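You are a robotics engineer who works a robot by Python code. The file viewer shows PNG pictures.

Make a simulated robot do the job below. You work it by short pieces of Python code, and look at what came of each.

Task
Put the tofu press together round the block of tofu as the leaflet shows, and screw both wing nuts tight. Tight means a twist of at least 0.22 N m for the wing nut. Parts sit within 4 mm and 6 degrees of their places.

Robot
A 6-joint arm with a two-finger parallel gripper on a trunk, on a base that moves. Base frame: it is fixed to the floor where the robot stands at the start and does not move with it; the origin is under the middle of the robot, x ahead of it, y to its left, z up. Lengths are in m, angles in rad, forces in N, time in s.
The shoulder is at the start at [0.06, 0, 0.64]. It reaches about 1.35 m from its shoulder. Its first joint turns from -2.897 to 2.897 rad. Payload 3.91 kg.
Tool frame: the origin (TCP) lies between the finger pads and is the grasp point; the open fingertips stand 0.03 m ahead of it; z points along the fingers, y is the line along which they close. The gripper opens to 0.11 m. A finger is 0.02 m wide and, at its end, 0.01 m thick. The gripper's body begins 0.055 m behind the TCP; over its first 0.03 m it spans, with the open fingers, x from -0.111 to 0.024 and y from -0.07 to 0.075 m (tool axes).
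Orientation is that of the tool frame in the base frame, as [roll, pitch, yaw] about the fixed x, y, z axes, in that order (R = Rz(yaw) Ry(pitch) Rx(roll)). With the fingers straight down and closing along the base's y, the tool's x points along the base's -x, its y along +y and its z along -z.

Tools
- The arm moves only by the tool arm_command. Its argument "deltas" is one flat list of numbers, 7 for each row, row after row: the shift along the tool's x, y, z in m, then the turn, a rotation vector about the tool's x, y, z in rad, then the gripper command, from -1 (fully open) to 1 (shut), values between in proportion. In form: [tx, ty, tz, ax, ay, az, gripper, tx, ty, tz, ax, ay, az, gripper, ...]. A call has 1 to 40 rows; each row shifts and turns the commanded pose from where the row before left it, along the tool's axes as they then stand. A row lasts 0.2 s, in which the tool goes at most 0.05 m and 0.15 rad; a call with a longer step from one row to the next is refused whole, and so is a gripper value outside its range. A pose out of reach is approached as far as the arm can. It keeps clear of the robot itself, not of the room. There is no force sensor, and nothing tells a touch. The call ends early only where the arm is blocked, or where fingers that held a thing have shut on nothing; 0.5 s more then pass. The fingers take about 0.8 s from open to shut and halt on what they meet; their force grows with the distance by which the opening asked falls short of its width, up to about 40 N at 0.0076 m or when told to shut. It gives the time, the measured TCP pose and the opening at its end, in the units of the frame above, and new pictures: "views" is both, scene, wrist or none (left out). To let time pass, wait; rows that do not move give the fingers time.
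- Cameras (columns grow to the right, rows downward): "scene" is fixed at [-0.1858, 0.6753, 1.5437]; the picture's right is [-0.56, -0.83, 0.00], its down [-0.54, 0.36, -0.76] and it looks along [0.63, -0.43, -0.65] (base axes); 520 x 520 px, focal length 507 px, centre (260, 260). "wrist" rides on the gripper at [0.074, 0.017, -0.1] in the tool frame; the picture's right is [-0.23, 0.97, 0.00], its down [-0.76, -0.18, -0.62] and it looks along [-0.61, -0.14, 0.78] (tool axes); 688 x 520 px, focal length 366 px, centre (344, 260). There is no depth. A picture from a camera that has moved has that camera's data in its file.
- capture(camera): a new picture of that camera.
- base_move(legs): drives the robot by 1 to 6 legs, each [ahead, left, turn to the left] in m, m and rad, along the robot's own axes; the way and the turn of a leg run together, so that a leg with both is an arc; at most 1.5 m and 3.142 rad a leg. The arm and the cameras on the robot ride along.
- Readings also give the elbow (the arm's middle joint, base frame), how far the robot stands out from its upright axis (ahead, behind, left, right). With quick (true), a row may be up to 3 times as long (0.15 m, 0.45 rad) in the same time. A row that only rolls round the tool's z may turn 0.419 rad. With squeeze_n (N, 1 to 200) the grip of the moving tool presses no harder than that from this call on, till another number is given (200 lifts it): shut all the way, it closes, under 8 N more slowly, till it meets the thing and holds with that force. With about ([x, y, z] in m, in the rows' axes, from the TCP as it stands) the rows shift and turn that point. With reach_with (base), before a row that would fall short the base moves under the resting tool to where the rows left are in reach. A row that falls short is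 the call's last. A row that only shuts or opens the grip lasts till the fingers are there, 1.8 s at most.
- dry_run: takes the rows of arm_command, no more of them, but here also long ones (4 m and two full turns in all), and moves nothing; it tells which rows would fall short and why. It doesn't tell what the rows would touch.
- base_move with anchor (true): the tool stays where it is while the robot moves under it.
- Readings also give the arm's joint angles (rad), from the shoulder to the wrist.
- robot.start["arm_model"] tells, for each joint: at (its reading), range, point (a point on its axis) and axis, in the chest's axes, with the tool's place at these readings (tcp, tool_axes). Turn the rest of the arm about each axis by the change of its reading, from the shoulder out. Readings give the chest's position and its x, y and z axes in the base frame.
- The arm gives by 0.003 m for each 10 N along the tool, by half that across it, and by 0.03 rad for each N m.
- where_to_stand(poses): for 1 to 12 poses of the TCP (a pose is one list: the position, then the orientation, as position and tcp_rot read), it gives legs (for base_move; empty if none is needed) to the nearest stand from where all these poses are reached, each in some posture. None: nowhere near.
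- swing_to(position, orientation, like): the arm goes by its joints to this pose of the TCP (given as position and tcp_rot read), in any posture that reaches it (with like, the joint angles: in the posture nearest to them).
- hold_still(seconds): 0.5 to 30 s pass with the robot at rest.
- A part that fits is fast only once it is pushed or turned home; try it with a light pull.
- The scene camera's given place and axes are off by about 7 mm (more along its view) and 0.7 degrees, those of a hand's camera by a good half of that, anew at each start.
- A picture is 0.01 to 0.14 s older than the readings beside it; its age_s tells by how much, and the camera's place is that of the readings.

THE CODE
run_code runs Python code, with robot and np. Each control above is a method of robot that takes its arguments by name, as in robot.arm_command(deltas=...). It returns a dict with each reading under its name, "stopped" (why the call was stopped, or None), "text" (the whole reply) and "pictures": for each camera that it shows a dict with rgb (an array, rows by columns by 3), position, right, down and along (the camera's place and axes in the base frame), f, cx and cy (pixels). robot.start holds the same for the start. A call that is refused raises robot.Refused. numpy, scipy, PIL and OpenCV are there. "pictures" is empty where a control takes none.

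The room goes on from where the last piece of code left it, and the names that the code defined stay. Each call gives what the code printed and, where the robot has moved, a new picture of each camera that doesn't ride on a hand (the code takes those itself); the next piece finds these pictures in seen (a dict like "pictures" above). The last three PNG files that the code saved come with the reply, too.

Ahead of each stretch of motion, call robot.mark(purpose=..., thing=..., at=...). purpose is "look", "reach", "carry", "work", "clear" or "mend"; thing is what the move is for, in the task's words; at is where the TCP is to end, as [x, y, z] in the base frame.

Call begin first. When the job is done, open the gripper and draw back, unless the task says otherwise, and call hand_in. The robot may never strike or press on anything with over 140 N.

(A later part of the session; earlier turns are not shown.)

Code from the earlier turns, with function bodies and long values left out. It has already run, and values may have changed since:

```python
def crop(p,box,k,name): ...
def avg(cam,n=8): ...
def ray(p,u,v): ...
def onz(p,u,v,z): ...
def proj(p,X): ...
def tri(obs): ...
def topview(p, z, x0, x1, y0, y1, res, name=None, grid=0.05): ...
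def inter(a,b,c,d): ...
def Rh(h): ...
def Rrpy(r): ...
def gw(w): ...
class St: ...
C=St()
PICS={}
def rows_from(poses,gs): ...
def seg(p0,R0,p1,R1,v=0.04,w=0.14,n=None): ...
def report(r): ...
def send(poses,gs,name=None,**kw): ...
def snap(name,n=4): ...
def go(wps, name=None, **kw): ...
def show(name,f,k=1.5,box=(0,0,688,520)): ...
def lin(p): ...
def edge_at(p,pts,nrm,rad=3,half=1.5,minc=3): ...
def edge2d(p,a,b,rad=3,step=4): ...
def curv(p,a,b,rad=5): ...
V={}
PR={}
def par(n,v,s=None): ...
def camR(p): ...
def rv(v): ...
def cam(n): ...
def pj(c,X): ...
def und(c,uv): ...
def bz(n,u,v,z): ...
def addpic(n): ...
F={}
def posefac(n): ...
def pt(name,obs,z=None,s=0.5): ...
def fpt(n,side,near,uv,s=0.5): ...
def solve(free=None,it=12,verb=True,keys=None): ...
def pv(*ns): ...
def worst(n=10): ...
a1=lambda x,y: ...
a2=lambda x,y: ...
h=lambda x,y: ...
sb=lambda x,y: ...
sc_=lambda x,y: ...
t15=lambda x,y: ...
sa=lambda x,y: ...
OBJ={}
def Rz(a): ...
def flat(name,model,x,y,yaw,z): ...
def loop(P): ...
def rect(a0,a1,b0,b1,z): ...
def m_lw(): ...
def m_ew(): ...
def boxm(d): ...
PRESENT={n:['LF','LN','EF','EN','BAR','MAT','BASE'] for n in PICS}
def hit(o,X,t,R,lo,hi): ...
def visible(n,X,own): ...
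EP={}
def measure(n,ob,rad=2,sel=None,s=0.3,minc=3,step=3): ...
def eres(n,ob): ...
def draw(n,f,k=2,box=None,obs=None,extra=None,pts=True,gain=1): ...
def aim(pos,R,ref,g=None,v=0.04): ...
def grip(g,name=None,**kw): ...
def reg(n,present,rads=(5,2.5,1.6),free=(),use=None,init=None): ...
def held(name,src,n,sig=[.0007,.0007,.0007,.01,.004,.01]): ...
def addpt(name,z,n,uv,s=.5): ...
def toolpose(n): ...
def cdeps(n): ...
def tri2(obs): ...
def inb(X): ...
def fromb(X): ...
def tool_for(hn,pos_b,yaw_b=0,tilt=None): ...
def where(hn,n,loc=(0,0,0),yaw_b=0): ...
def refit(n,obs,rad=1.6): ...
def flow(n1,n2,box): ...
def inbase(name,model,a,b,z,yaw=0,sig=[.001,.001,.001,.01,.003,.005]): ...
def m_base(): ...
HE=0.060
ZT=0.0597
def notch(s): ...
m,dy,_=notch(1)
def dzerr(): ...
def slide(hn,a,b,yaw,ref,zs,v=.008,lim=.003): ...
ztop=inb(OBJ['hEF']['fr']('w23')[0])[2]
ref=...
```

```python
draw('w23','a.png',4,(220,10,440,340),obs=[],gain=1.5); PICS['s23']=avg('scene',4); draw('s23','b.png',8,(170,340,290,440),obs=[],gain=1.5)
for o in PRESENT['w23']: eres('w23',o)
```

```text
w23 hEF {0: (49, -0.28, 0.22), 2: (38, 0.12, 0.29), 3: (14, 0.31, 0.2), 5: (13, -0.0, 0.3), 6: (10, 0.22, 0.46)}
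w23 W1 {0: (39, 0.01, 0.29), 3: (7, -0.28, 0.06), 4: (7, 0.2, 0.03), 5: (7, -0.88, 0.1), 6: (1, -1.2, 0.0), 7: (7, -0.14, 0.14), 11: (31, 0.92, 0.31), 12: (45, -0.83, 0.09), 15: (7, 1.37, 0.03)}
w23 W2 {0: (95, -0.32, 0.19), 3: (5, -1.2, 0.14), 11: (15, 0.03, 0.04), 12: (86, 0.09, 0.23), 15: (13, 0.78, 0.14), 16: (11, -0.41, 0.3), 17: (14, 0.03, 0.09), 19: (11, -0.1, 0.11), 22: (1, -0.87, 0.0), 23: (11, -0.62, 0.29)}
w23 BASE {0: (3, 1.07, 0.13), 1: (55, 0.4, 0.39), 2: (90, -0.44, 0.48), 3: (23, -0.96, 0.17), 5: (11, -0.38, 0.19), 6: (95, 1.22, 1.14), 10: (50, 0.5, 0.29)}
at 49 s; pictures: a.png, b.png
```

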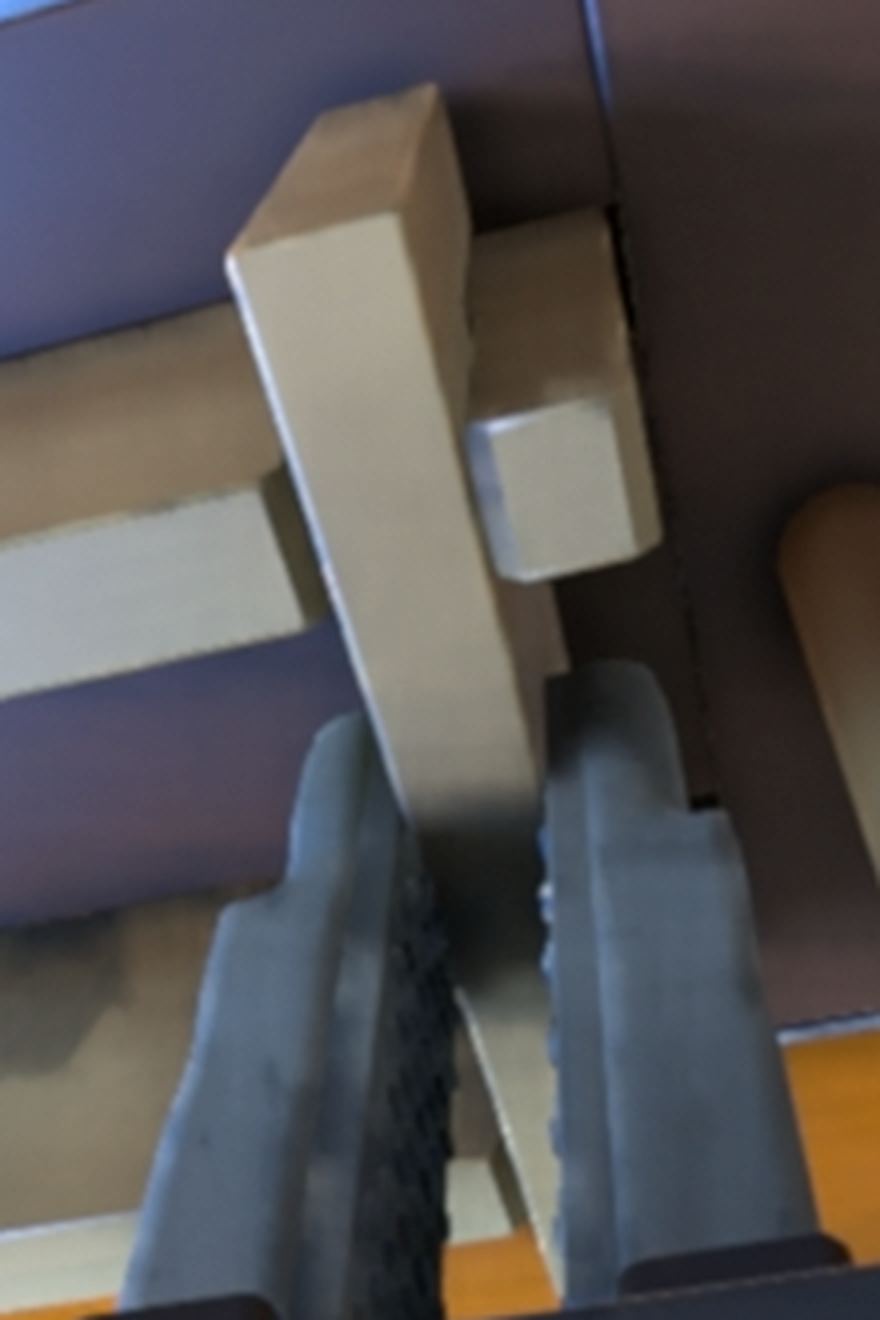

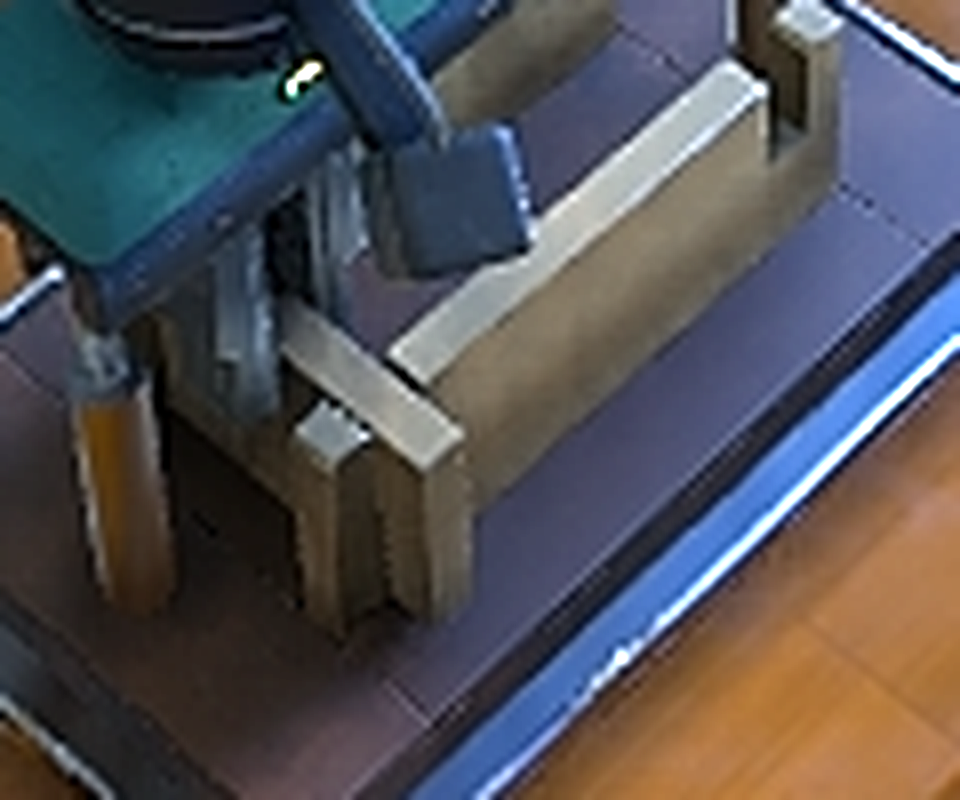

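```python
go([(C.p+[0,0,-.003],),(C.p+[0,0,-.003],),(C.p+[0,0,.001],)])
robot.mark(purpose='clear',thing='first end wall',at=[0.305,0.385,0.955])
grip(gw(.022))
go([(C.p+[0,0,.03],None,None,.03),(C.p+[.003,-.012,.075],None,gw(.03)),((0.305,0.385,0.955),180,gw(.035))],'w24')
inbase('E1','ew',m[0],m[1],.0587,-90,sig=[.001,.001,.001,.005,.01,.02])
inbase('W1b','lw',*V['W1'][:3]); inbase('W2b','lw',*V['W2'][:3])
reg('w24',['E1','W1b','W2b','BASE'],free=['E1','W1b','W2b'],rads=(6,4,2.5,1.6)); pv('Tw24','E1','W1b','W2b'); draw('w24','a.png')
ref=(V['Tw18']+V['Tw13'])/2; ref[5]=0
P=np.r_[V['EN'][:2],V['zew']+0.009]; hd=np.degrees(V['EN'][2])
robot.mark(purpose='reach',thing='second end wall',at=list(map(float,P)))
go([((0.335,0.15,0.955),137,None,.045),aim(P+[0,.025,.09],hd,ref,v=.045)],'w25')
reg('w25',['EN','BAR','MAT'],rads=(7,4,2.5,1.6)); pv('Tw25'); draw('w25','b.png')
```

```text
t 50.2 cmd [0.2951 0.4582 0.8437] meas-cmd mm [ 0.3  0.9 -0.3] rot mrad [-4.9  1.6 -2.3] w 0.0108 q [-1.101, -0.079, 0.0, 2.077, -0.009, 1.148, 0.869] stop None
t 50.7 cmd [0.2951 0.4582 0.8437] meas-cmd mm [ 1.7  0.9 -3.2] rot mrad [-7.4  3.1 -2.3] w 0.0219 q [-1.1, -0.077, 0.0, 2.08, -0.009, 1.145, 0.869] stop None
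t 52.3 cmd [0.305 0.385 0.955] meas-cmd mm [ 0.4 -1.5 -1.5] rot mrad [-1.6 -4.   0.6] w 0.0348 q [-1.005, -0.232, 0.0, 2.012, -0.003, 1.358, 1.005] stop None
Tw24 [-0.09  0.31 -4.86  3.36 -4.45 -4.33] +- [0.24 0.28 0.14 1.19 1.39 0.67]
E1 [ 61.2    0.73  57.86   1.53  -8.26 -12.63] +- [0.2  0.48 0.75 4.9  6.74 2.02]
W1b [  1.01 -35.57  54.97 -17.36  -0.59  -6.04] +- [0.14 0.14 0.22 5.57 2.61 1.97]
W2b [ 1.73 34.28 54.88 -8.24  1.11 -6.06] +- [0.15 0.11 0.2  4.1  2.75 1.43]
t 55.8 cmd [ 0.3601 -0.067   0.9155] meas-cmd mm [-0.   3.7  0.3] rot mrad [ 0.1 -5.9 -0.3] w 0.0348 q [0.211, -0.49, 0.0, 2.26, 0.002, 1.37, 1.117] stop None
Tw25 [ 1.39  1.57  0.23  1.66 -5.27 -1.26] +- [0.13 0.14 0.15 0.98 0.98 0.67]
at 56 s; pictures: scene, a.png, b.png
```

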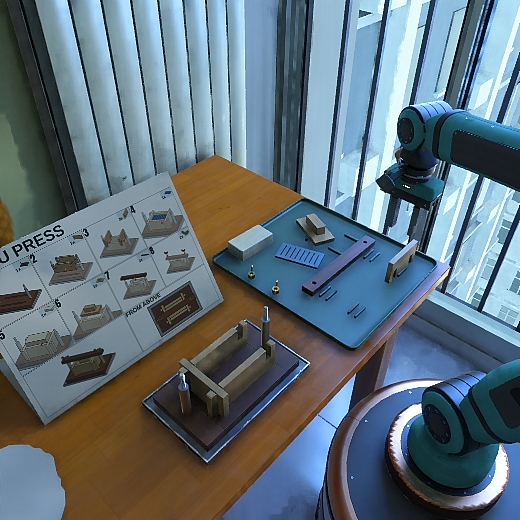

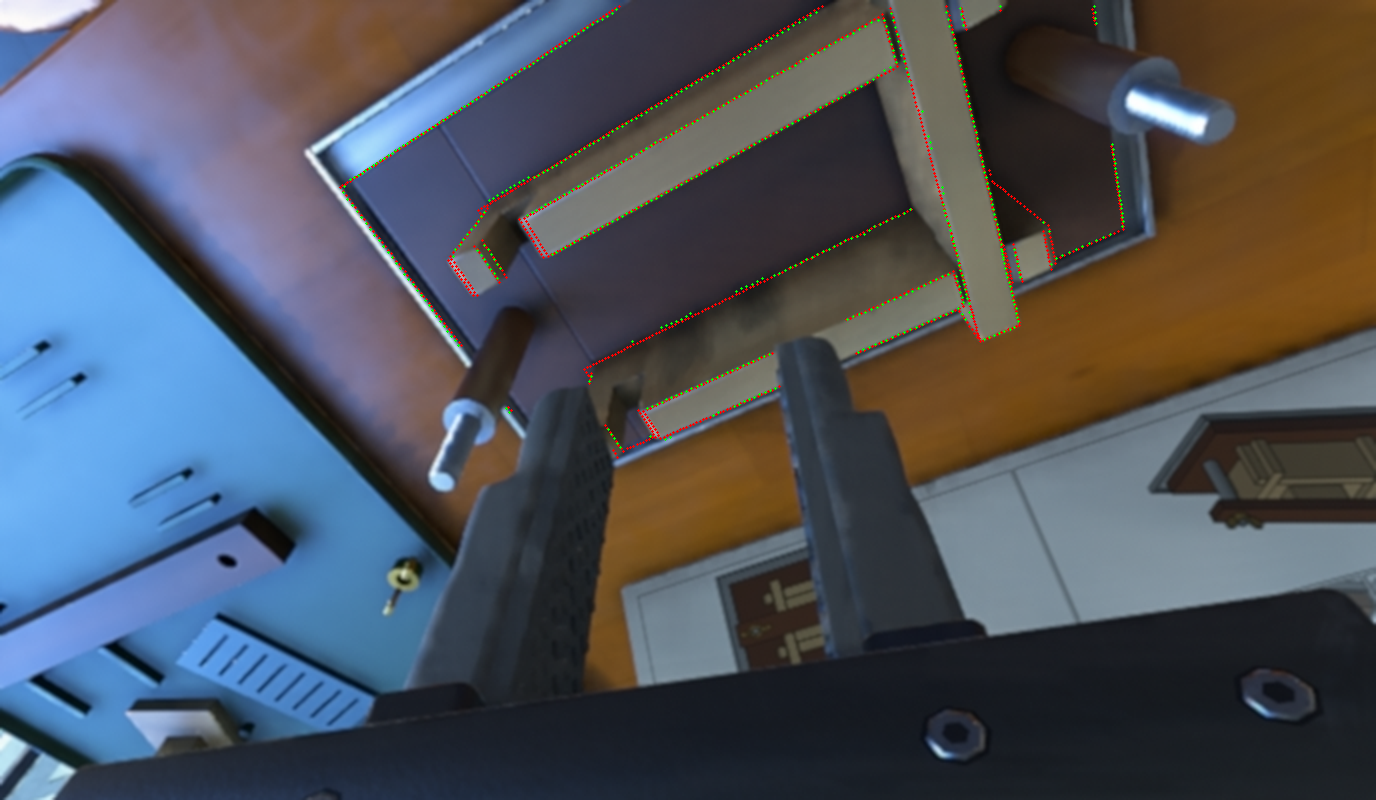

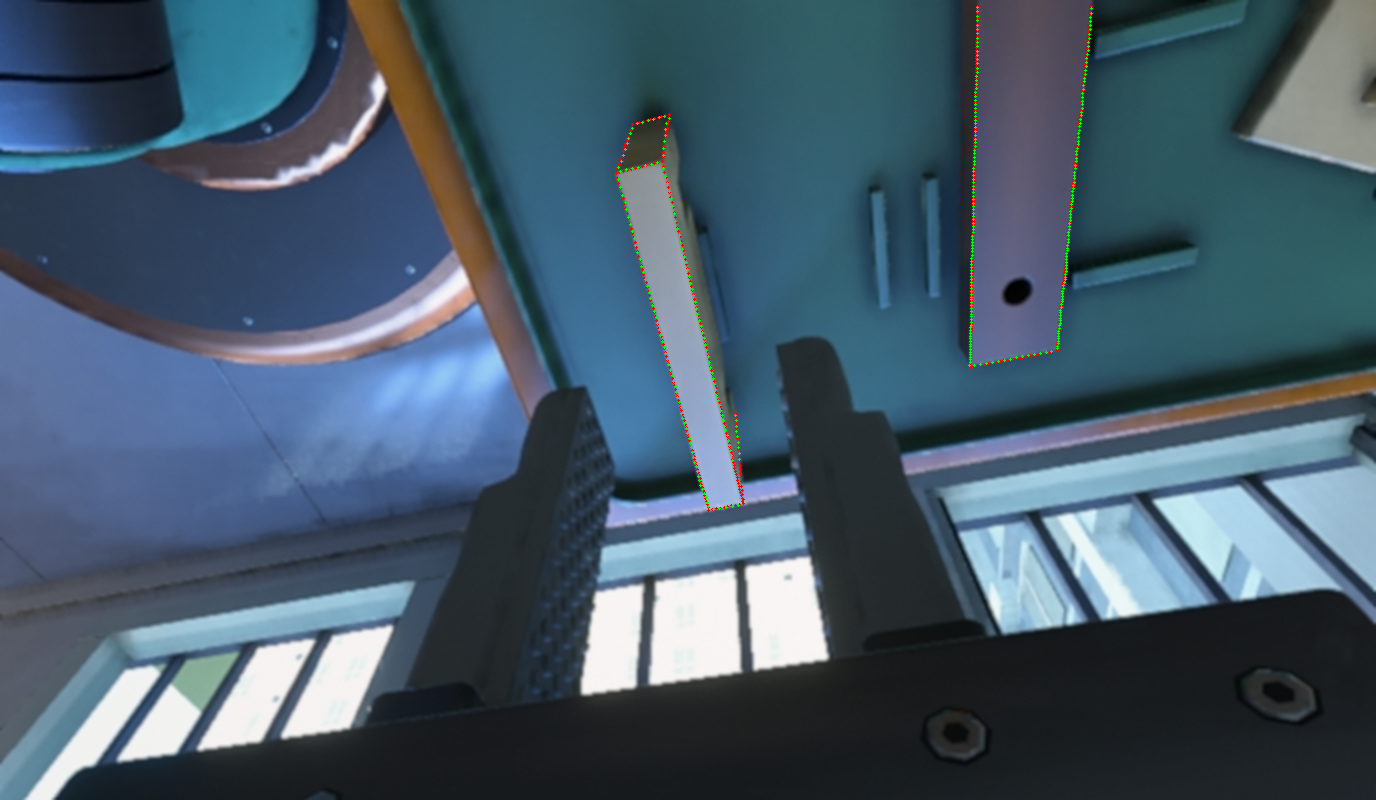

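```python
par('dP',[.1,.008,.004,0,0],[.002,.001,.001,.0005,.0003])
def postxy(s): d=V['dP']; return fromb((s*d[0]+d[3],d[4],0))
def mposts(n,rad=2,s=.4):
    c=cam(n); pts=[];meta=[];ws=[]
    keep=PRESENT[n]; PRESENT[n]=[o for o in keep if o!='BASE']
    for sg in (-1,1):
        X0=postxy(sg); d=X0[:2]-c[0][:2]; D=np.linalg.norm(d); d/=D; pn=np.array([-d[1],d[0]])
        if D<.03: continue
        for ri,(z0,z1) in ((1,(.006,.066)),(2,(.087,.102))):
            if ri==2 and PICS[n].get('nostud'): continue
            r=V['dP'][ri]
            for side in (-1,1):
                o=side*pn*r*np.sqrt(1-(r/D)**2)-d*r*r/D; A,B=X0+np.r_[o,z0],X0+np.r_[o,z1]
                if min((A-c[0])@c[1][:,2],(B-c[0])@c[1][:,2])<.01: continue
                a,b=pj(c,A),pj(c,B); L=np.linalg.norm(b-a)
                if L<4: continue
                X=A+np.linspace(0,1,max(2,min(200,int(L/3))))[:,None]*(B-A); X=X[visible(n,X,None)]; t=(b-a)/L
                e=edge_at(PICS[n],pj(c,X),[np.array([-t[1],t[0]])]*len(X),rad,minc=5)
                if len(e): pts.append(e); meta+=[(sg,ri,side)]*len(e); ws+=[1/(s*np.sqrt(max(1,len(e)/5)))]*len(e)
    PRESENT[n]=keep
    if not pts: F.pop(('c',n),None); return
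    pts=np.concatenate(pts); meta=np.array(meta); ws=np.array(ws); EP[n,'posts']=(pts,meta,ws)
    def fn():
        c=cam(n); d=np.c_[und(c,pts),np.ones(len(pts))]@c[1].T; hn=np.linalg.norm(d[:,:2],axis=1); u=d[:,:2]/hn[:,None]
        q=np.where(meta[:,:1]>0,postxy(1)[:2],postxy(-1)[:2])-c[0][:2]; off=q[:,0]*u[:,1]-q[:,1]*u[:,0]; depth=(q*u).sum(1)/hn
        return (off-meta[:,2]*V['dP'][meta[:,1]])*c[2]/depth*ws
    F['c',n]=(['dP']+OBJ['BASE']['dp']+cdeps(n),fn)
_measure=measure
def base_sel(n):
    o=inb(cam(n)[0]); sel=list(range(4,12))
    for i,v in ((0,o[1]+.07),(1,.12-o[0]),(2,.07-o[1]),(3,o[0]+.12)):
        if v/o[2]<.3: sel.append(i)
    return sel
def measure(n,ob,rad=2,**kw):
    if ob=='BASE':
        if 'sel' not in kw: kw['sel']=base_sel(n)
        kw.setdefault('s',.5); mposts(n,rad)
    _measure(n,ob,rad,**kw)
inbase('E1','ew',m[0],m[1],.0587,-90,sig=[.001,.001,.001,.005,.01,.02]); inbase('W1b','lw',*V['W1'][:3]); inbase('W2b','lw',*V['W2'][:3])
F['same',0]=(['W1','W2','W1b','W2b'],lambda:np.r_[V['W1'][2]-V['W1b'][2],V['W2'][2]-V['W2b'][2],V['W1'][2]-V['W2'][2]]/.00005)
addpt('P1','zP','w24',h(442,480),.7); addpt('P2','zP','w24',h(1217,123),.7); addpt('h2','zbar','w24',h(227,561)); addpt('h1','zbar','w25',h(1017,291))
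for k in list(F):
    if k[1] in ('w22','w23','w16'): F.pop(k)
reg('w24',['E1','W1b','W2b','BASE','BAR','MAT'],free=[],rads=(4,2.5))
for it in range(2):
    for n in ['s0','w7','w8','w12','w15','w17','w20','w21','w24']: refit(n,PRESENT[n],2 if n[0]=='w' else 1.3)
    solve()
pv('he','off','Tw24','W1','W2','W1b','W2b','E1','BASE','zb','dB','dP','dLW','dEW','EN','Tw25'); worst(5)
for k in ('P1','P2'): print(inb(np.r_[V[k],V['zP']])*1e3)
P=np.r_[V['EN'][:2],V['zew']+0.009]; hd=np.degrees(V['EN'][2]); ref=V['Tw25'].copy()
go([aim(P+[0,0.002,.045],hd,ref),aim(P,hd,ref,None,0.023)],'w26')
reg('w26',['EN','BAR']); pv('Tw26'); draw('w26','b.png');draw('w24','a.png')
tt,RT=toolpose('w26'); print(RT.T@(OBJ['EN']['fr']()[0]-tt))
```

```text
cost 2128.9 n 12912
cost 2221.7 n 12896
he [-3.93  0.04  3.36  8.86 -1.83 -0.13] +- [0.18 0.12 0.35 0.62 0.73 0.83]
off [ 0.51  1.39  0.02 -1.55 -0.99  0.4 ] +- [0.28 0.28 0.28 0.78 0.78 0.82]
Tw24 [ 0.17 -1.36 -0.7   1.62 -0.41  1.53] +- [0.31 0.33 0.29 0.82 0.9  0.64]
W1 [ -0.73 -34.88  60.28  -3.43   0.15  -2.07] +- [0.08 0.09 0.25 1.58 0.95 0.6 ]
W2 [ 0.27 34.98 60.27  1.42 -1.45 -2.23] +- [0.08 0.09 0.26 1.67 1.26 0.58]
W1b [ -1.14 -34.83  60.25 -21.08   5.4   -1.61] +- [0.13 0.13 0.26 3.56 2.06 1.56]
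W2b [-0.7  35.09 60.28 -5.59  3.55 -2.09] +- [0.14 0.1  0.26 3.77 2.62 1.38]
E1 [59.82 -0.59 58.76 -0.33 -2.13 -9.91] +- [0.2  0.49 0.77 4.9  6.89 2.02]
BASE [ 311.76  401.27 1814.16] +- [0.3  0.32 0.81]
zb [776.14] +- [0.51]
dB [119.04  69.72  80.63  28.19  41.41] +- [0.15 0.11 0.12 0.07 0.08]
dP [99.82  7.89  3.95 -0.31 -0.15] +- [0.12 0.03 0.03 0.09 0.07]
dLW [79.96  6.01 64.36 54.42 67.44  2.08 30.  ] +- [0.08 0.01 0.11 0.06 0.07 0.01 1.  ]
dEW [54.69  5.97 61.08] +- [0.06 0.01 0.43]
EN [ 361.24  -90.67 1814.72] +- [0.29 0.31 1.1 ]
Tw25 [ 1.41  1.67  0.36  1.71 -4.53 -0.31] +- [0.32 0.39 0.31 1.12 1.12 0.95]
2.27 ('f', 'w0', -1, 1) [-0.5 -3.2]
2.26 ('pt', 'n2', 'w20') [0.1 3.2]
2.01 ('pt', 'lid1', 'w0') [2.8 0.7]
1.98 ('pt', 'n1', 'w20') [0.4 2.8]
1.79 ('c', 'w7') [ 0.6  0.1  1.1 -0.3  0.7  0.5  0.6  0.8  0.6  0.8  0.9  0.5]
[-99.9633  -0.18   106.3493]
[ 99.2888   0.1196 106.3493]
t 57.1 cmd [ 0.3598 -0.0923  0.8242] meas-cmd mm [0.7 0.6 1.2] rot mrad [-2.8  1.1 -2. ] w 0.0348 q [0.291, -0.438, 0.0, 2.398, -0.005, 1.185, 1.038] stop None
Tw26 [ 0.61  0.02  2.2  -5.4   3.02 -0.25] +- [0.03 0.03 0.08 0.63 0.66 0.47]
[0.0015 0.0013 0.0108]
at 57 s; pictures: scene, b.png, a.png
```

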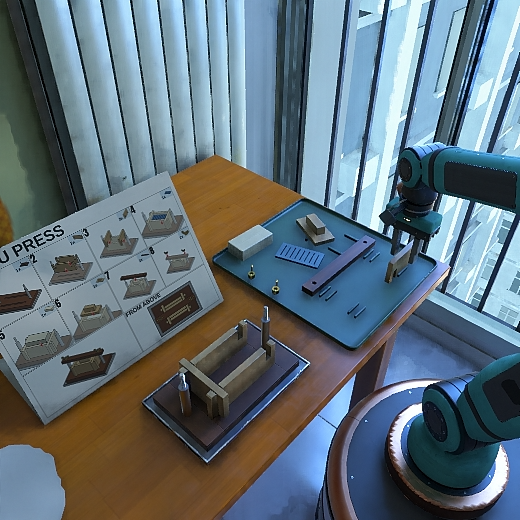

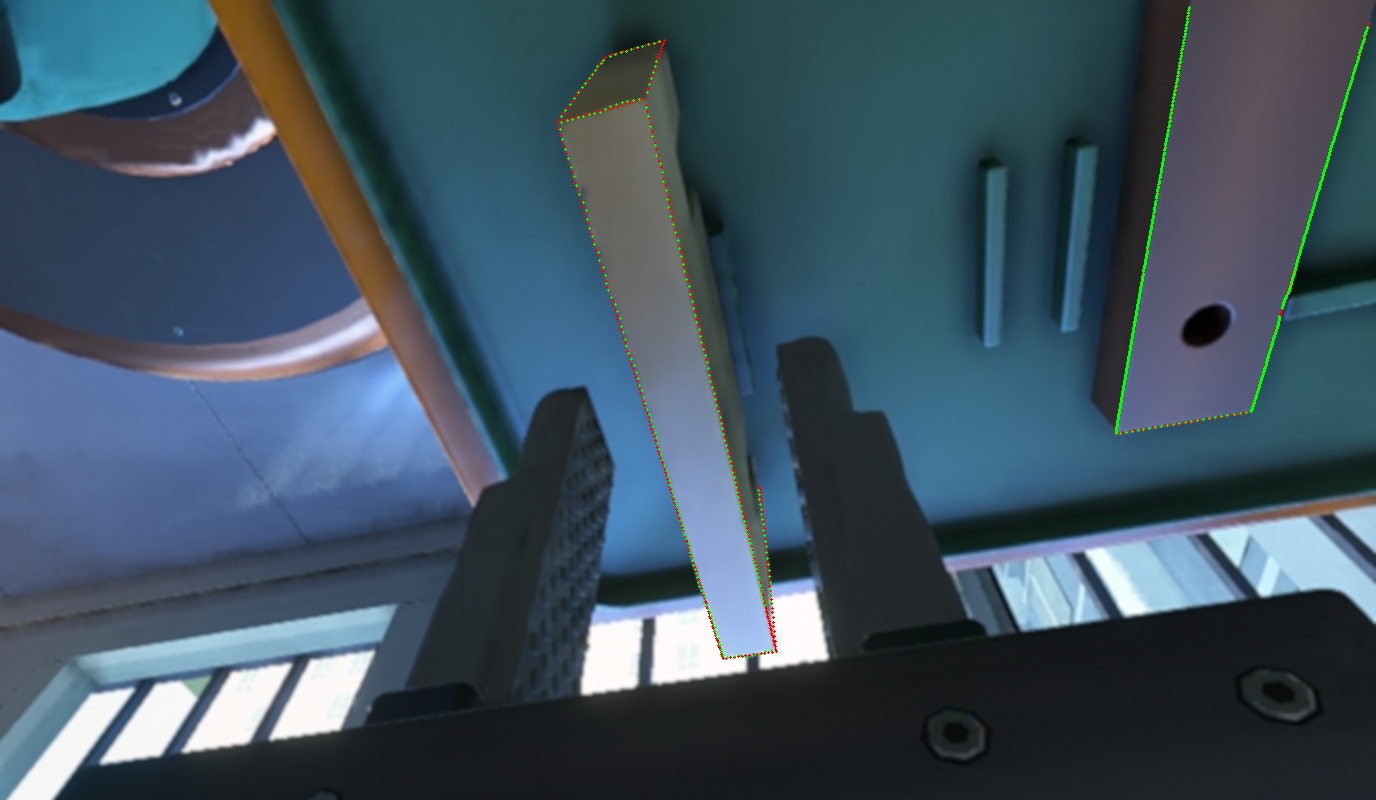

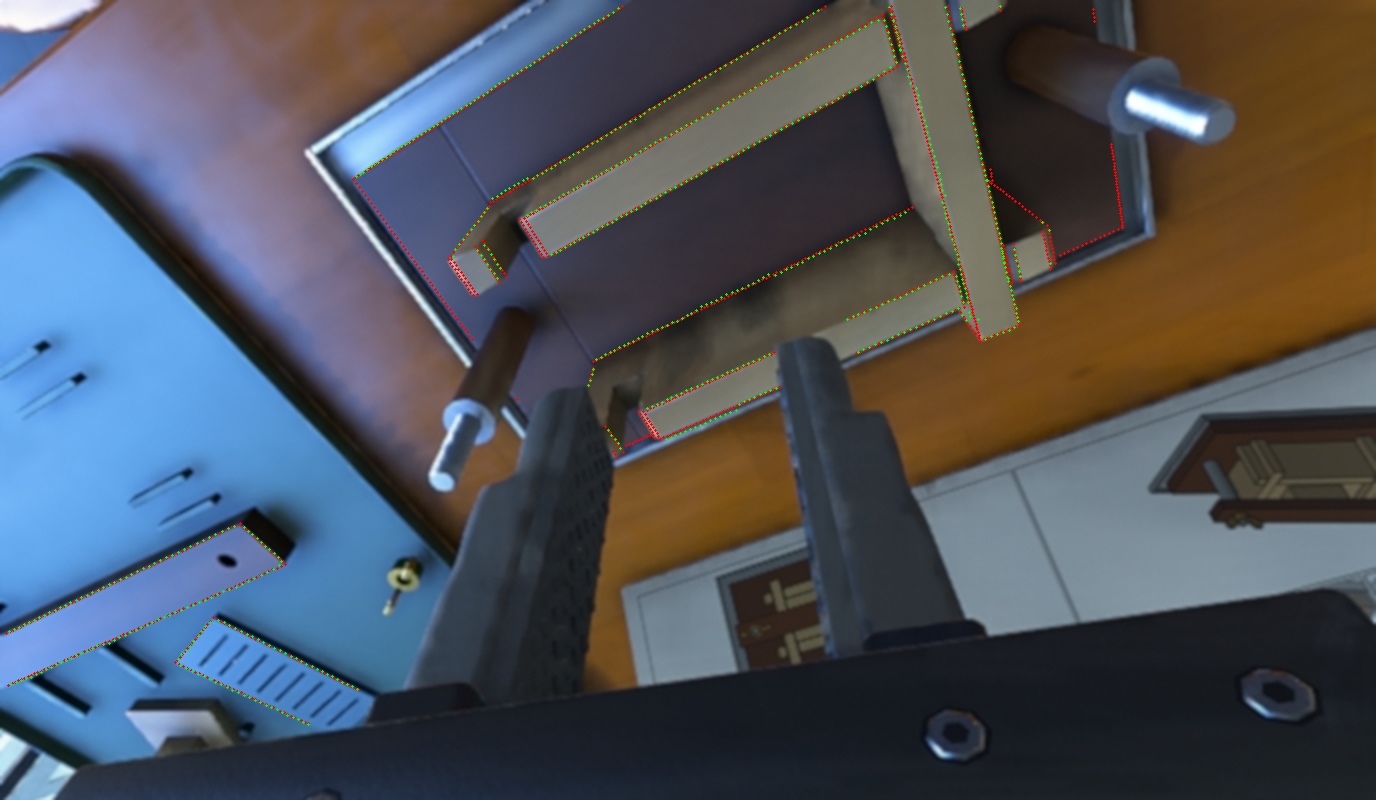

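```python
addpt('h1','zbar','w26',h(1209,324)); solve()
grip(1)
held('hEN','EN','w26',sig=[.0007,.001,.0002,.01,.004,.01])
def notch(s,ws=('W1b','W2b')):
    P=[]
    for w in ws:
        t,R=OBJ[w]['fr'](); P.append(inb(t+R@np.array([s*(V['dLW'][3]+V['dLW'][4])/2,0,0])))
    d=P[1]-P[0]; return (P[0]+P[1])/2, np.degrees(np.arctan2(d[1],d[0]))-90,P
m,dy,_=notch(-1); ZT=.0602; V['hEN'][1]=-.0013
robot.mark(purpose='carry',thing='second end wall',at=list(map(float,fromb((-.061,0,.07)))))
ref=(V['Tw20']+V['Tw21'])/2
go([(C.p+[0,0,.02],None,None,.02),(C.p+[-.003,.015,.09],),((0.345,0.12,0.97),150),aim(*tool_for('hEN',(-.085,m[1],.195),90+dy),ref,v=.045),aim(*tool_for('hEN',(m[0],m[1],.17),90+dy),ref),aim(*tool_for('hEN',(m[0],m[1],ZT+HE+.007),90+dy),ref,v=.022)],'w27')
reg('w27',['hEN','E1','W1b','W2b','BASE','BAR','MAT'],free=['hEN'],rads=(5,3,2,1.6)); solve(); pv('Tw27','hEN','W1b','W2b','E1'); m,dy,_=notch(-1); print(m,dy); where('hEN','w27',(0,0,-HE),90); draw('w27','a.png')
```

```text
cost 2325.3 n 14021
t 58.1 cmd [ 0.3598 -0.0923  0.8242] meas-cmd mm [0.8 0.5 0.8] rot mrad [-2.3 -0.8 -2. ] w 0.0109 q [0.293, -0.44, 0.0, 2.4, -0.005, 1.182, 1.037] stop None
t 62.7 cmd [0.3272 0.3395 0.9147] meas-cmd mm [ 0.6  1.6 -2.7] rot mrad [-0.7 -5.3 -0. ] w 0.0109 q [-0.913, -0.258, 0.0, 2.108, -0.014, 1.285, 0.677] stop None
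cost 2558.1 n 14975
Tw27 [ 1.28  1.77 -1.5  -1.32 -2.02  0.1 ] +- [0.27 0.28 0.27 0.7  0.85 0.59]
hEN [ 0.23 -1.27  0.14 -2.01 -1.07 -5.67] +- [0.14 0.1  0.19 2.07 1.03 1.39]
W1b [ -1.22 -34.7   60.21 -22.18   4.52  -1.89] +- [0.11 0.11 0.25 3.06 1.72 1.1 ]
W2b [-0.91 35.08 60.23 -3.7   2.11 -0.99] +- [0.11 0.09 0.25 3.3  2.07 1.03]
E1 [ 59.48   0.19  59.63  -2.42 -10.03  -9.68] +- [0.14 0.2  0.3  3.65 5.21 1.91]
[-0.062   0.0003  0.0604] -0.254866569080491
hEN in base mm [-61.99  -0.65  65.71] rot mrad [-5.8 -4.2  2.5]
at 63 s; pictures: scene, a.png
```

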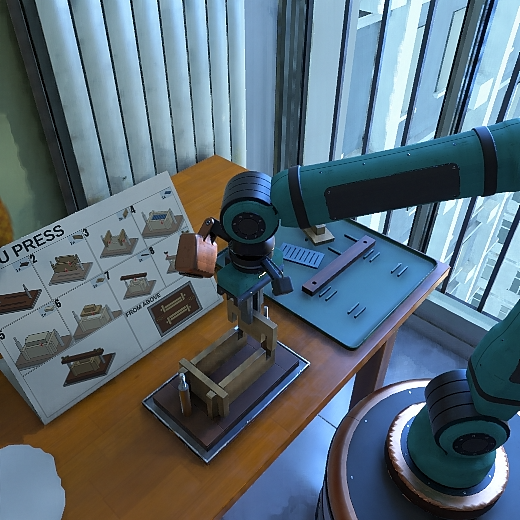

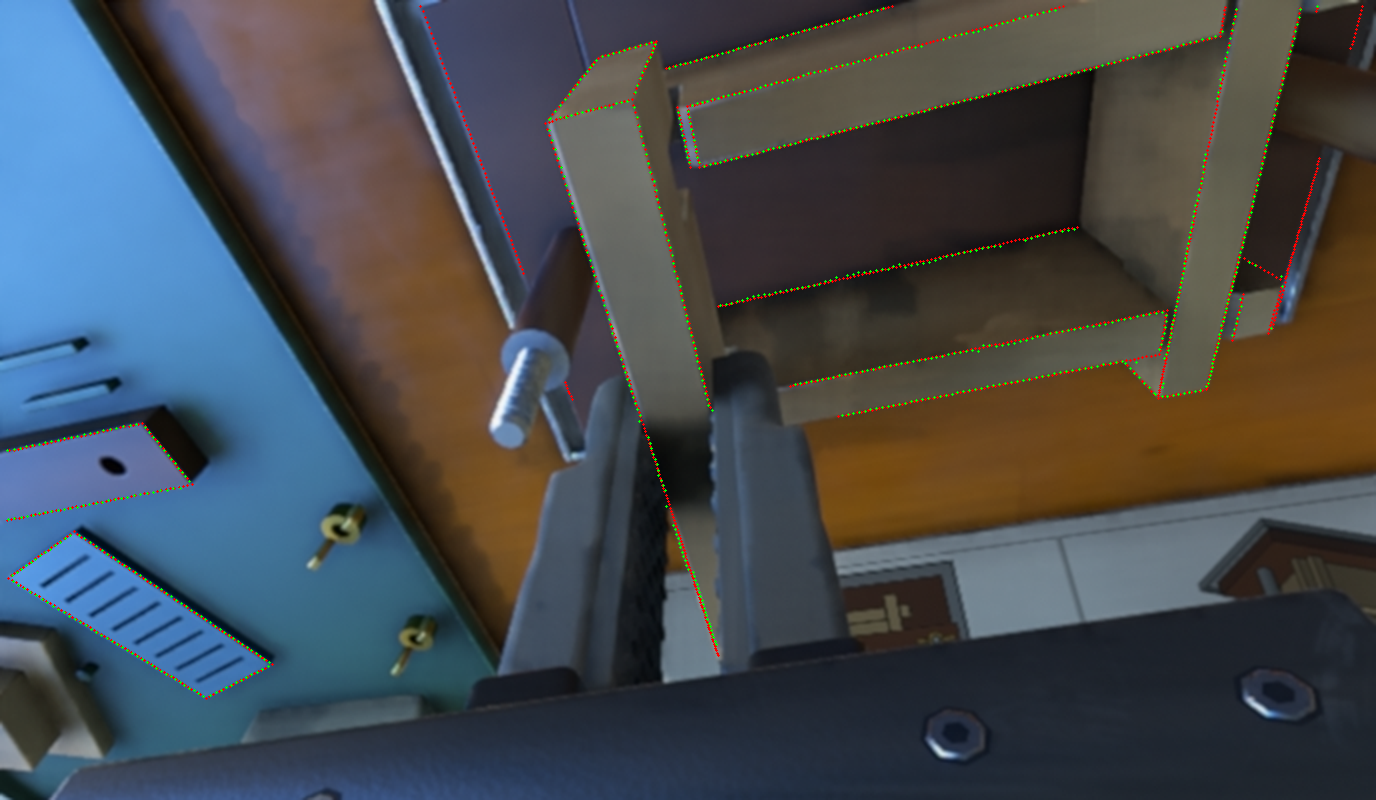

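```python
ok=slide('hEN',m[0]-.0001,m[1],90+dy,'w27',[(ZT+HE+.002,ZT+HE-.007),ZT+HE-.037,(HE+.003,HE-.004)],lim=.005)
snap('w28'); reg('w28',['hEN','E1','W1b','W2b','BASE'],rads=(5,3,2,1.6)); pv('Tw28'); where('hEN','w28',(0,0,0),90); eres('w28','hEN'); draw('w28','a.png')
```

```text
t 63.9 cmd [0.3266 0.3396 0.9022] meas-cmd mm [ 0.4  0.8 -1. ] rot mrad [-3.  -3.6 -0.1] w 0.0109 q [-0.913, -0.253, 0.0, 2.126, -0.014, 1.271, 0.686] stop None
t 65.1 cmd [0.3266 0.3396 0.8722] meas-cmd mm [2.  0.5 1.6] rot mrad [-0.3 -6.  -1.1] w 0.0109 q [-0.911, -0.241, 0.0, 2.168, -0.016, 1.215, 0.684] stop None
t 66.3 cmd [0.3266 0.3396 0.845 ] meas-cmd mm [ 1.6  1.8 -1.2] rot mrad [ 2.1 -3.4  4. ] w 0.0109 q [-0.909, -0.227, 0.0, 2.208, -0.009, 1.159, 0.677] stop None
Tw28 [ 1.34  1.03  1.28 -2.02 -0.5   2.86] +- [0.03 0.02 0.07 0.67 0.71 0.27]
hEN in base mm [-62.82   0.43  58.78] rot mrad [ 1.6  0.3 -1.7]
w28 hEN {0: (41, 0.26, 0.28), 1: (15, -0.02, 0.29), 2: (83, 0.17, 0.6), 8: (10, -0.06, 0.25), 9: (13, 0.15, 0.14)}
at 66 s; pictures: scene, a.png
```

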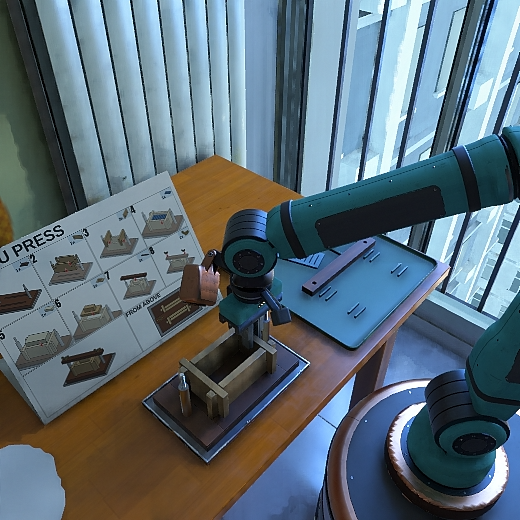

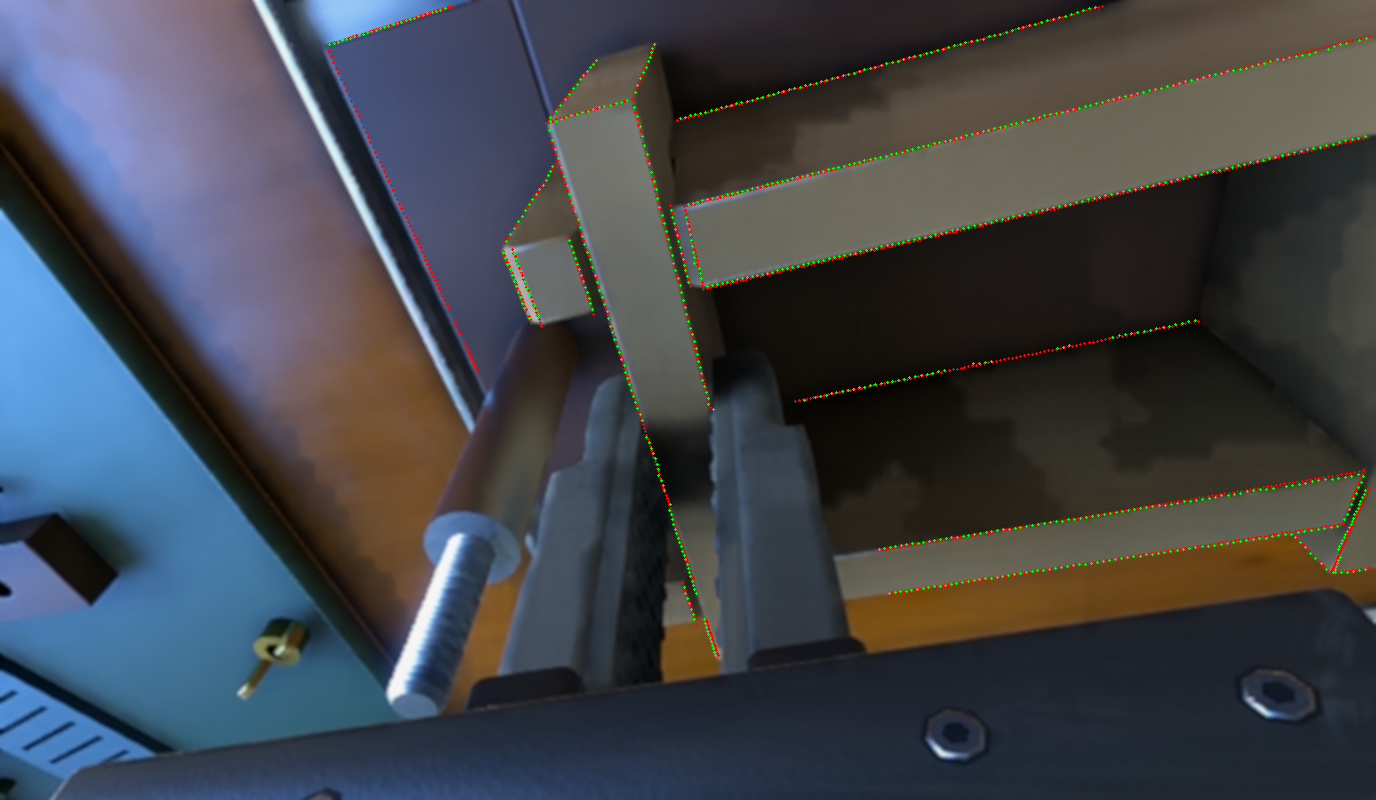

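```python
def drop(*ns):
    for k in list(F):
        if k[1] in ns or (k[0]=='pt' and k[2] in ns): F.pop(k)
drop('w28')
go([(C.p+[0,0,-.003],),(C.p+[0,0,-.003],),(C.p+[0,0,.002],)])
robot.mark(purpose='clear',thing='second end wall',at=[0.335,0.335,0.94])
grip(gw(.022))
go([(C.p+[0,0,.03],None,None,.03),(C.p+[.002,0,.07],),((0.335,0.335,0.945),196,gw(.04))],'w29')
PICS['s29']=avg('scene',4)
inbase('E2','ew',m[0],m[1],.0592,90,sig=[.001,.001,.0005,.005,.01,.02])
for a_,b_ in (('W1c','W1b'),('W2c','W2b')): inbase(a_,'lw',*V[b_][:3],sig=[.0005,.0005,.0001,.01,.001,.005])
BOX=['E1','E2','W1c','W2c','BASE']
reg('w29',BOX+['BAR','MAT'],free=['E2','W1c','W2c'],rads=(5,3,2,1.6)); pv('Tw29','E2','W1c','W2c'); draw('w29','a.png')
ref=V['off'].copy(); P=np.r_[V['MAT'][:2],V['zmat']+0.027]; hd=np.degrees(V['MAT'][2])+180
robot.mark(purpose='reach',thing='drain mat',at=list(map(float,P)))
go([((0.43,0.20,0.93),204,gw(.07),.045),aim(P+[-.008,.006,.05],hd,ref,gw(.07),v=.04)],'w30')
reg('w30',['BAR','MAT'],rads=(7,4,2.5,1.6)); solve(); pv('Tw30','dMat','MAT','zmat','zlw','dLW','fing'); draw('w30','b.png',obs=[])
```

```text
t 67.3 cmd [0.3266 0.3396 0.847 ] meas-cmd mm [ 2.   2.3 -3.1] rot mrad [-1.2 -2.1  2.9] w 0.0109 q [-0.911, -0.223, 0.0, 2.206, -0.012, 1.161, 0.682] stop None
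t 67.9 cmd [0.3266 0.3396 0.847 ] meas-cmd mm [ 1.7 -0.4 -1.5] rot mrad [ 0.7 -1.7  3.9] w 0.022 q [-0.909, -0.227, 0.0, 2.208, -0.01, 1.162, 0.679] stop None
t 69.5 cmd [0.335 0.335 0.945] meas-cmd mm [ 0.6  2.5 -0.9] rot mrad [-7.  -3.1 -0.7] w 0.0398 q [-0.89, -0.264, 0.0, 2.054, -0.007, 1.351, 0.613] stop None
Tw29 [ 1.03  1.86  0.28 -5.95 -0.86 -0.46] +- [0.12 0.08 0.07 0.43 0.78 0.23]
E2 [-62.71   0.43  59.96   0.34   2.96  -1.71] +- [0.08 0.32 0.46 4.93 9.84 1.91]
W1c [ -1.31 -34.93  60.09  -4.65   0.62  -5.99] +- [0.06 0.08 0.08 6.05 0.92 1.23]
W2c [-1.26 34.99 60.23 -0.42  0.11 -2.08] +- [0.07 0.07 0.1  3.37 0.99 1.24]
t 72.4 cmd [0.5216 0.0743 0.8382] meas-cmd mm [ 1.1 -0.5 -0.6] rot mrad [-0.1 -2.2 -6.7] w 0.0699 q [-0.159, -0.162, 0.0, 2.168, 0.0, 1.131, -0.398] stop None
cost 2778.8 n 16126
Tw30 [ 0.75 -0.21 -0.66 -2.05 -1.77 -4.08] +- [0.28 0.28 0.31 1.57 1.57 1.19]
dMat [53.68 27.79  4.  ] +- [0.05 0.03 3.  ]
MAT [530.13  69.71 564.18] +- [0.26 0.26 0.98]
zmat [761.27] +- [0.41]
zlw [820.24] +- [0.39]
dLW [79.9   5.99 64.42 54.41 67.38  2.07 30.  ] +- [0.07 0.01 0.11 0.05 0.06 0.01 1.  ]
fing [ 9.77  0.99 29.03] +- [0.1  0.1  0.36]
at 72 s; pictures: scene, a.png, b.png
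```

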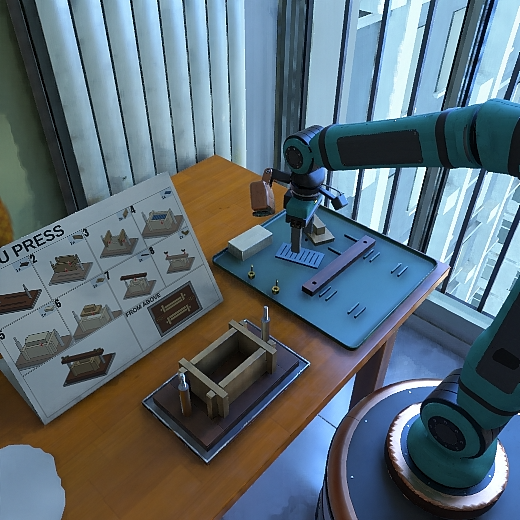

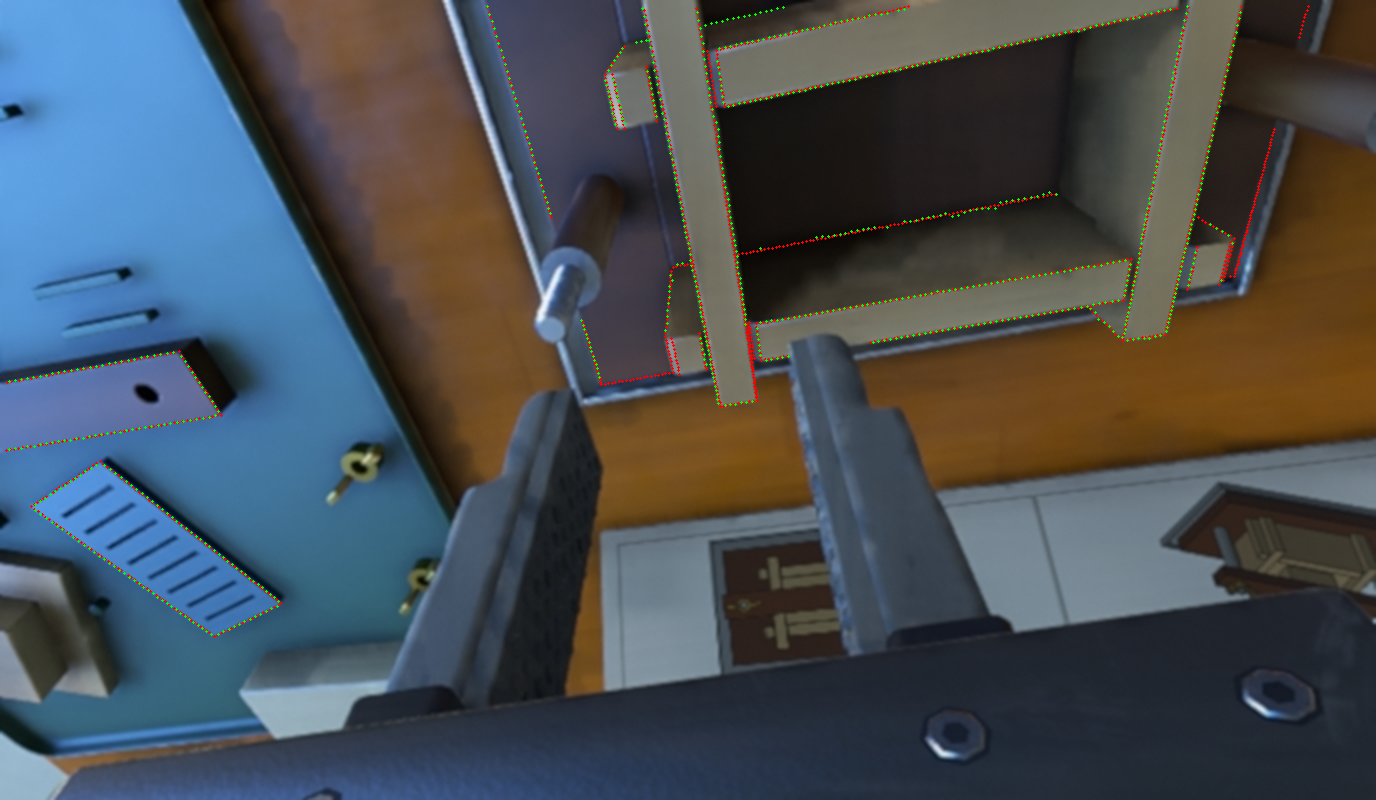

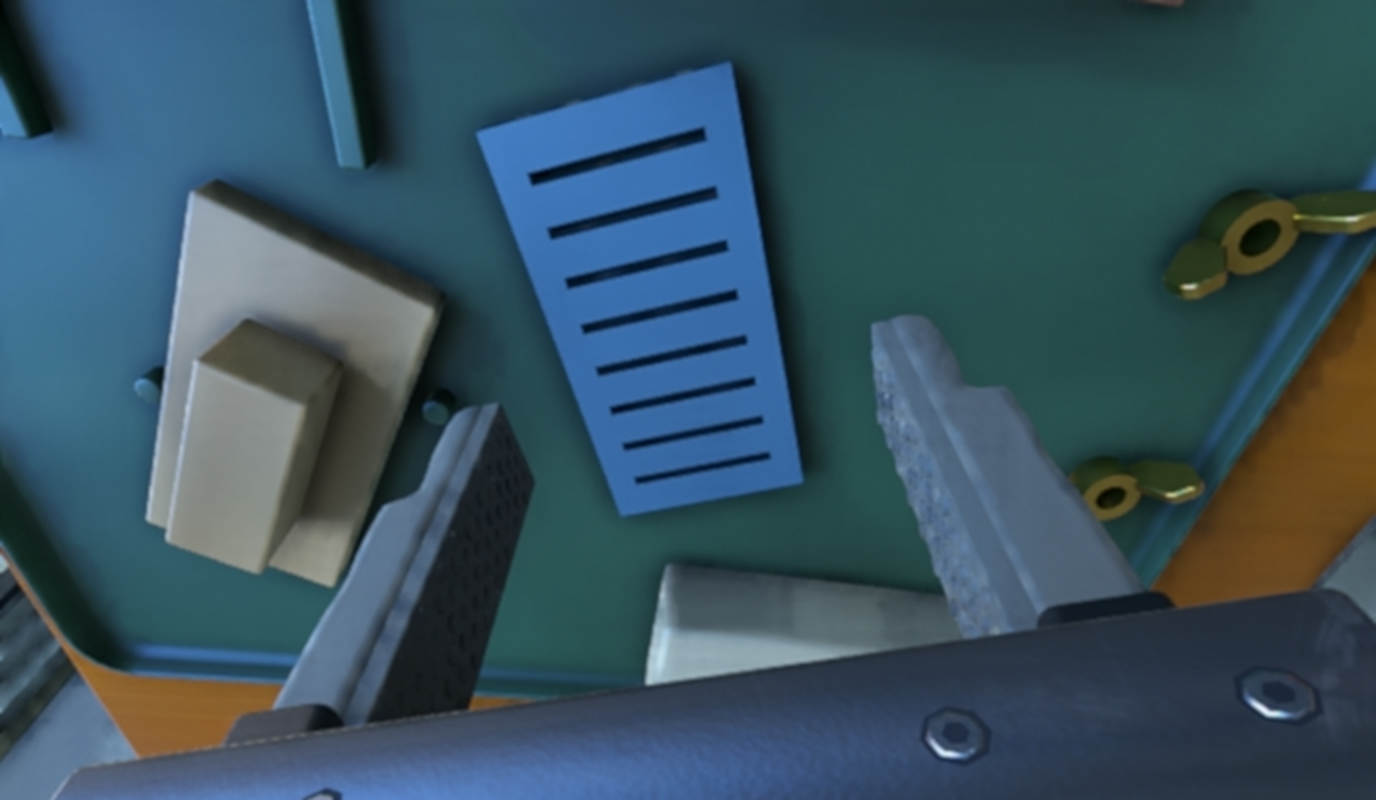

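```python
addpt('n1','znut','w30',h(1260,238),1);addpt('n2','znut','w30',h(1110,497),1)
F.pop(('pt','n1','w20'));F.pop(('pt','n2','w20'))
ref=(V['Tw30']*2+V['off'])/3; P=np.r_[V['MAT'][:2],0.7866]; hd=np.degrees(V['MAT'][2])+180
go([aim(P+[0,0,.022],hd,ref,v=.03),aim(P,hd,ref,v=.012)],'w31')
reg('w31',['MAT'],rads=(7,4,2.5,1.6)); pv('Tw31'); draw('w31','a.png')
tt,RT=toolpose('w31'); print(tt,RT.T@(OBJ['MAT']['fr']()[0]-tt),[ (tt+RT@[0,s*.03,.03])[2] for s in (-1,1)])
```

```text
t 73.6 cmd [0.5294 0.0694 0.7871] meas-cmd mm [1.1 3.  3.2] rot mrad [ 1.8 -2.6  1.7] w 0.0701 q [-0.15, -0.113, 0.0, 2.217, 0.003, 1.035, -0.417] stop None
Tw31 [ 1.96 -0.41  0.57  0.55 -2.26  1.47] +- [0.33 0.26 0.41 1.65 1.65 1.21]
[0.5314 0.069  0.7876] [0.0007 0.0012 0.0264] [np.float64(0.7575809229727991), np.float64(0.7576840565691464)]
at 74 s; pictures: scene, a.png
```

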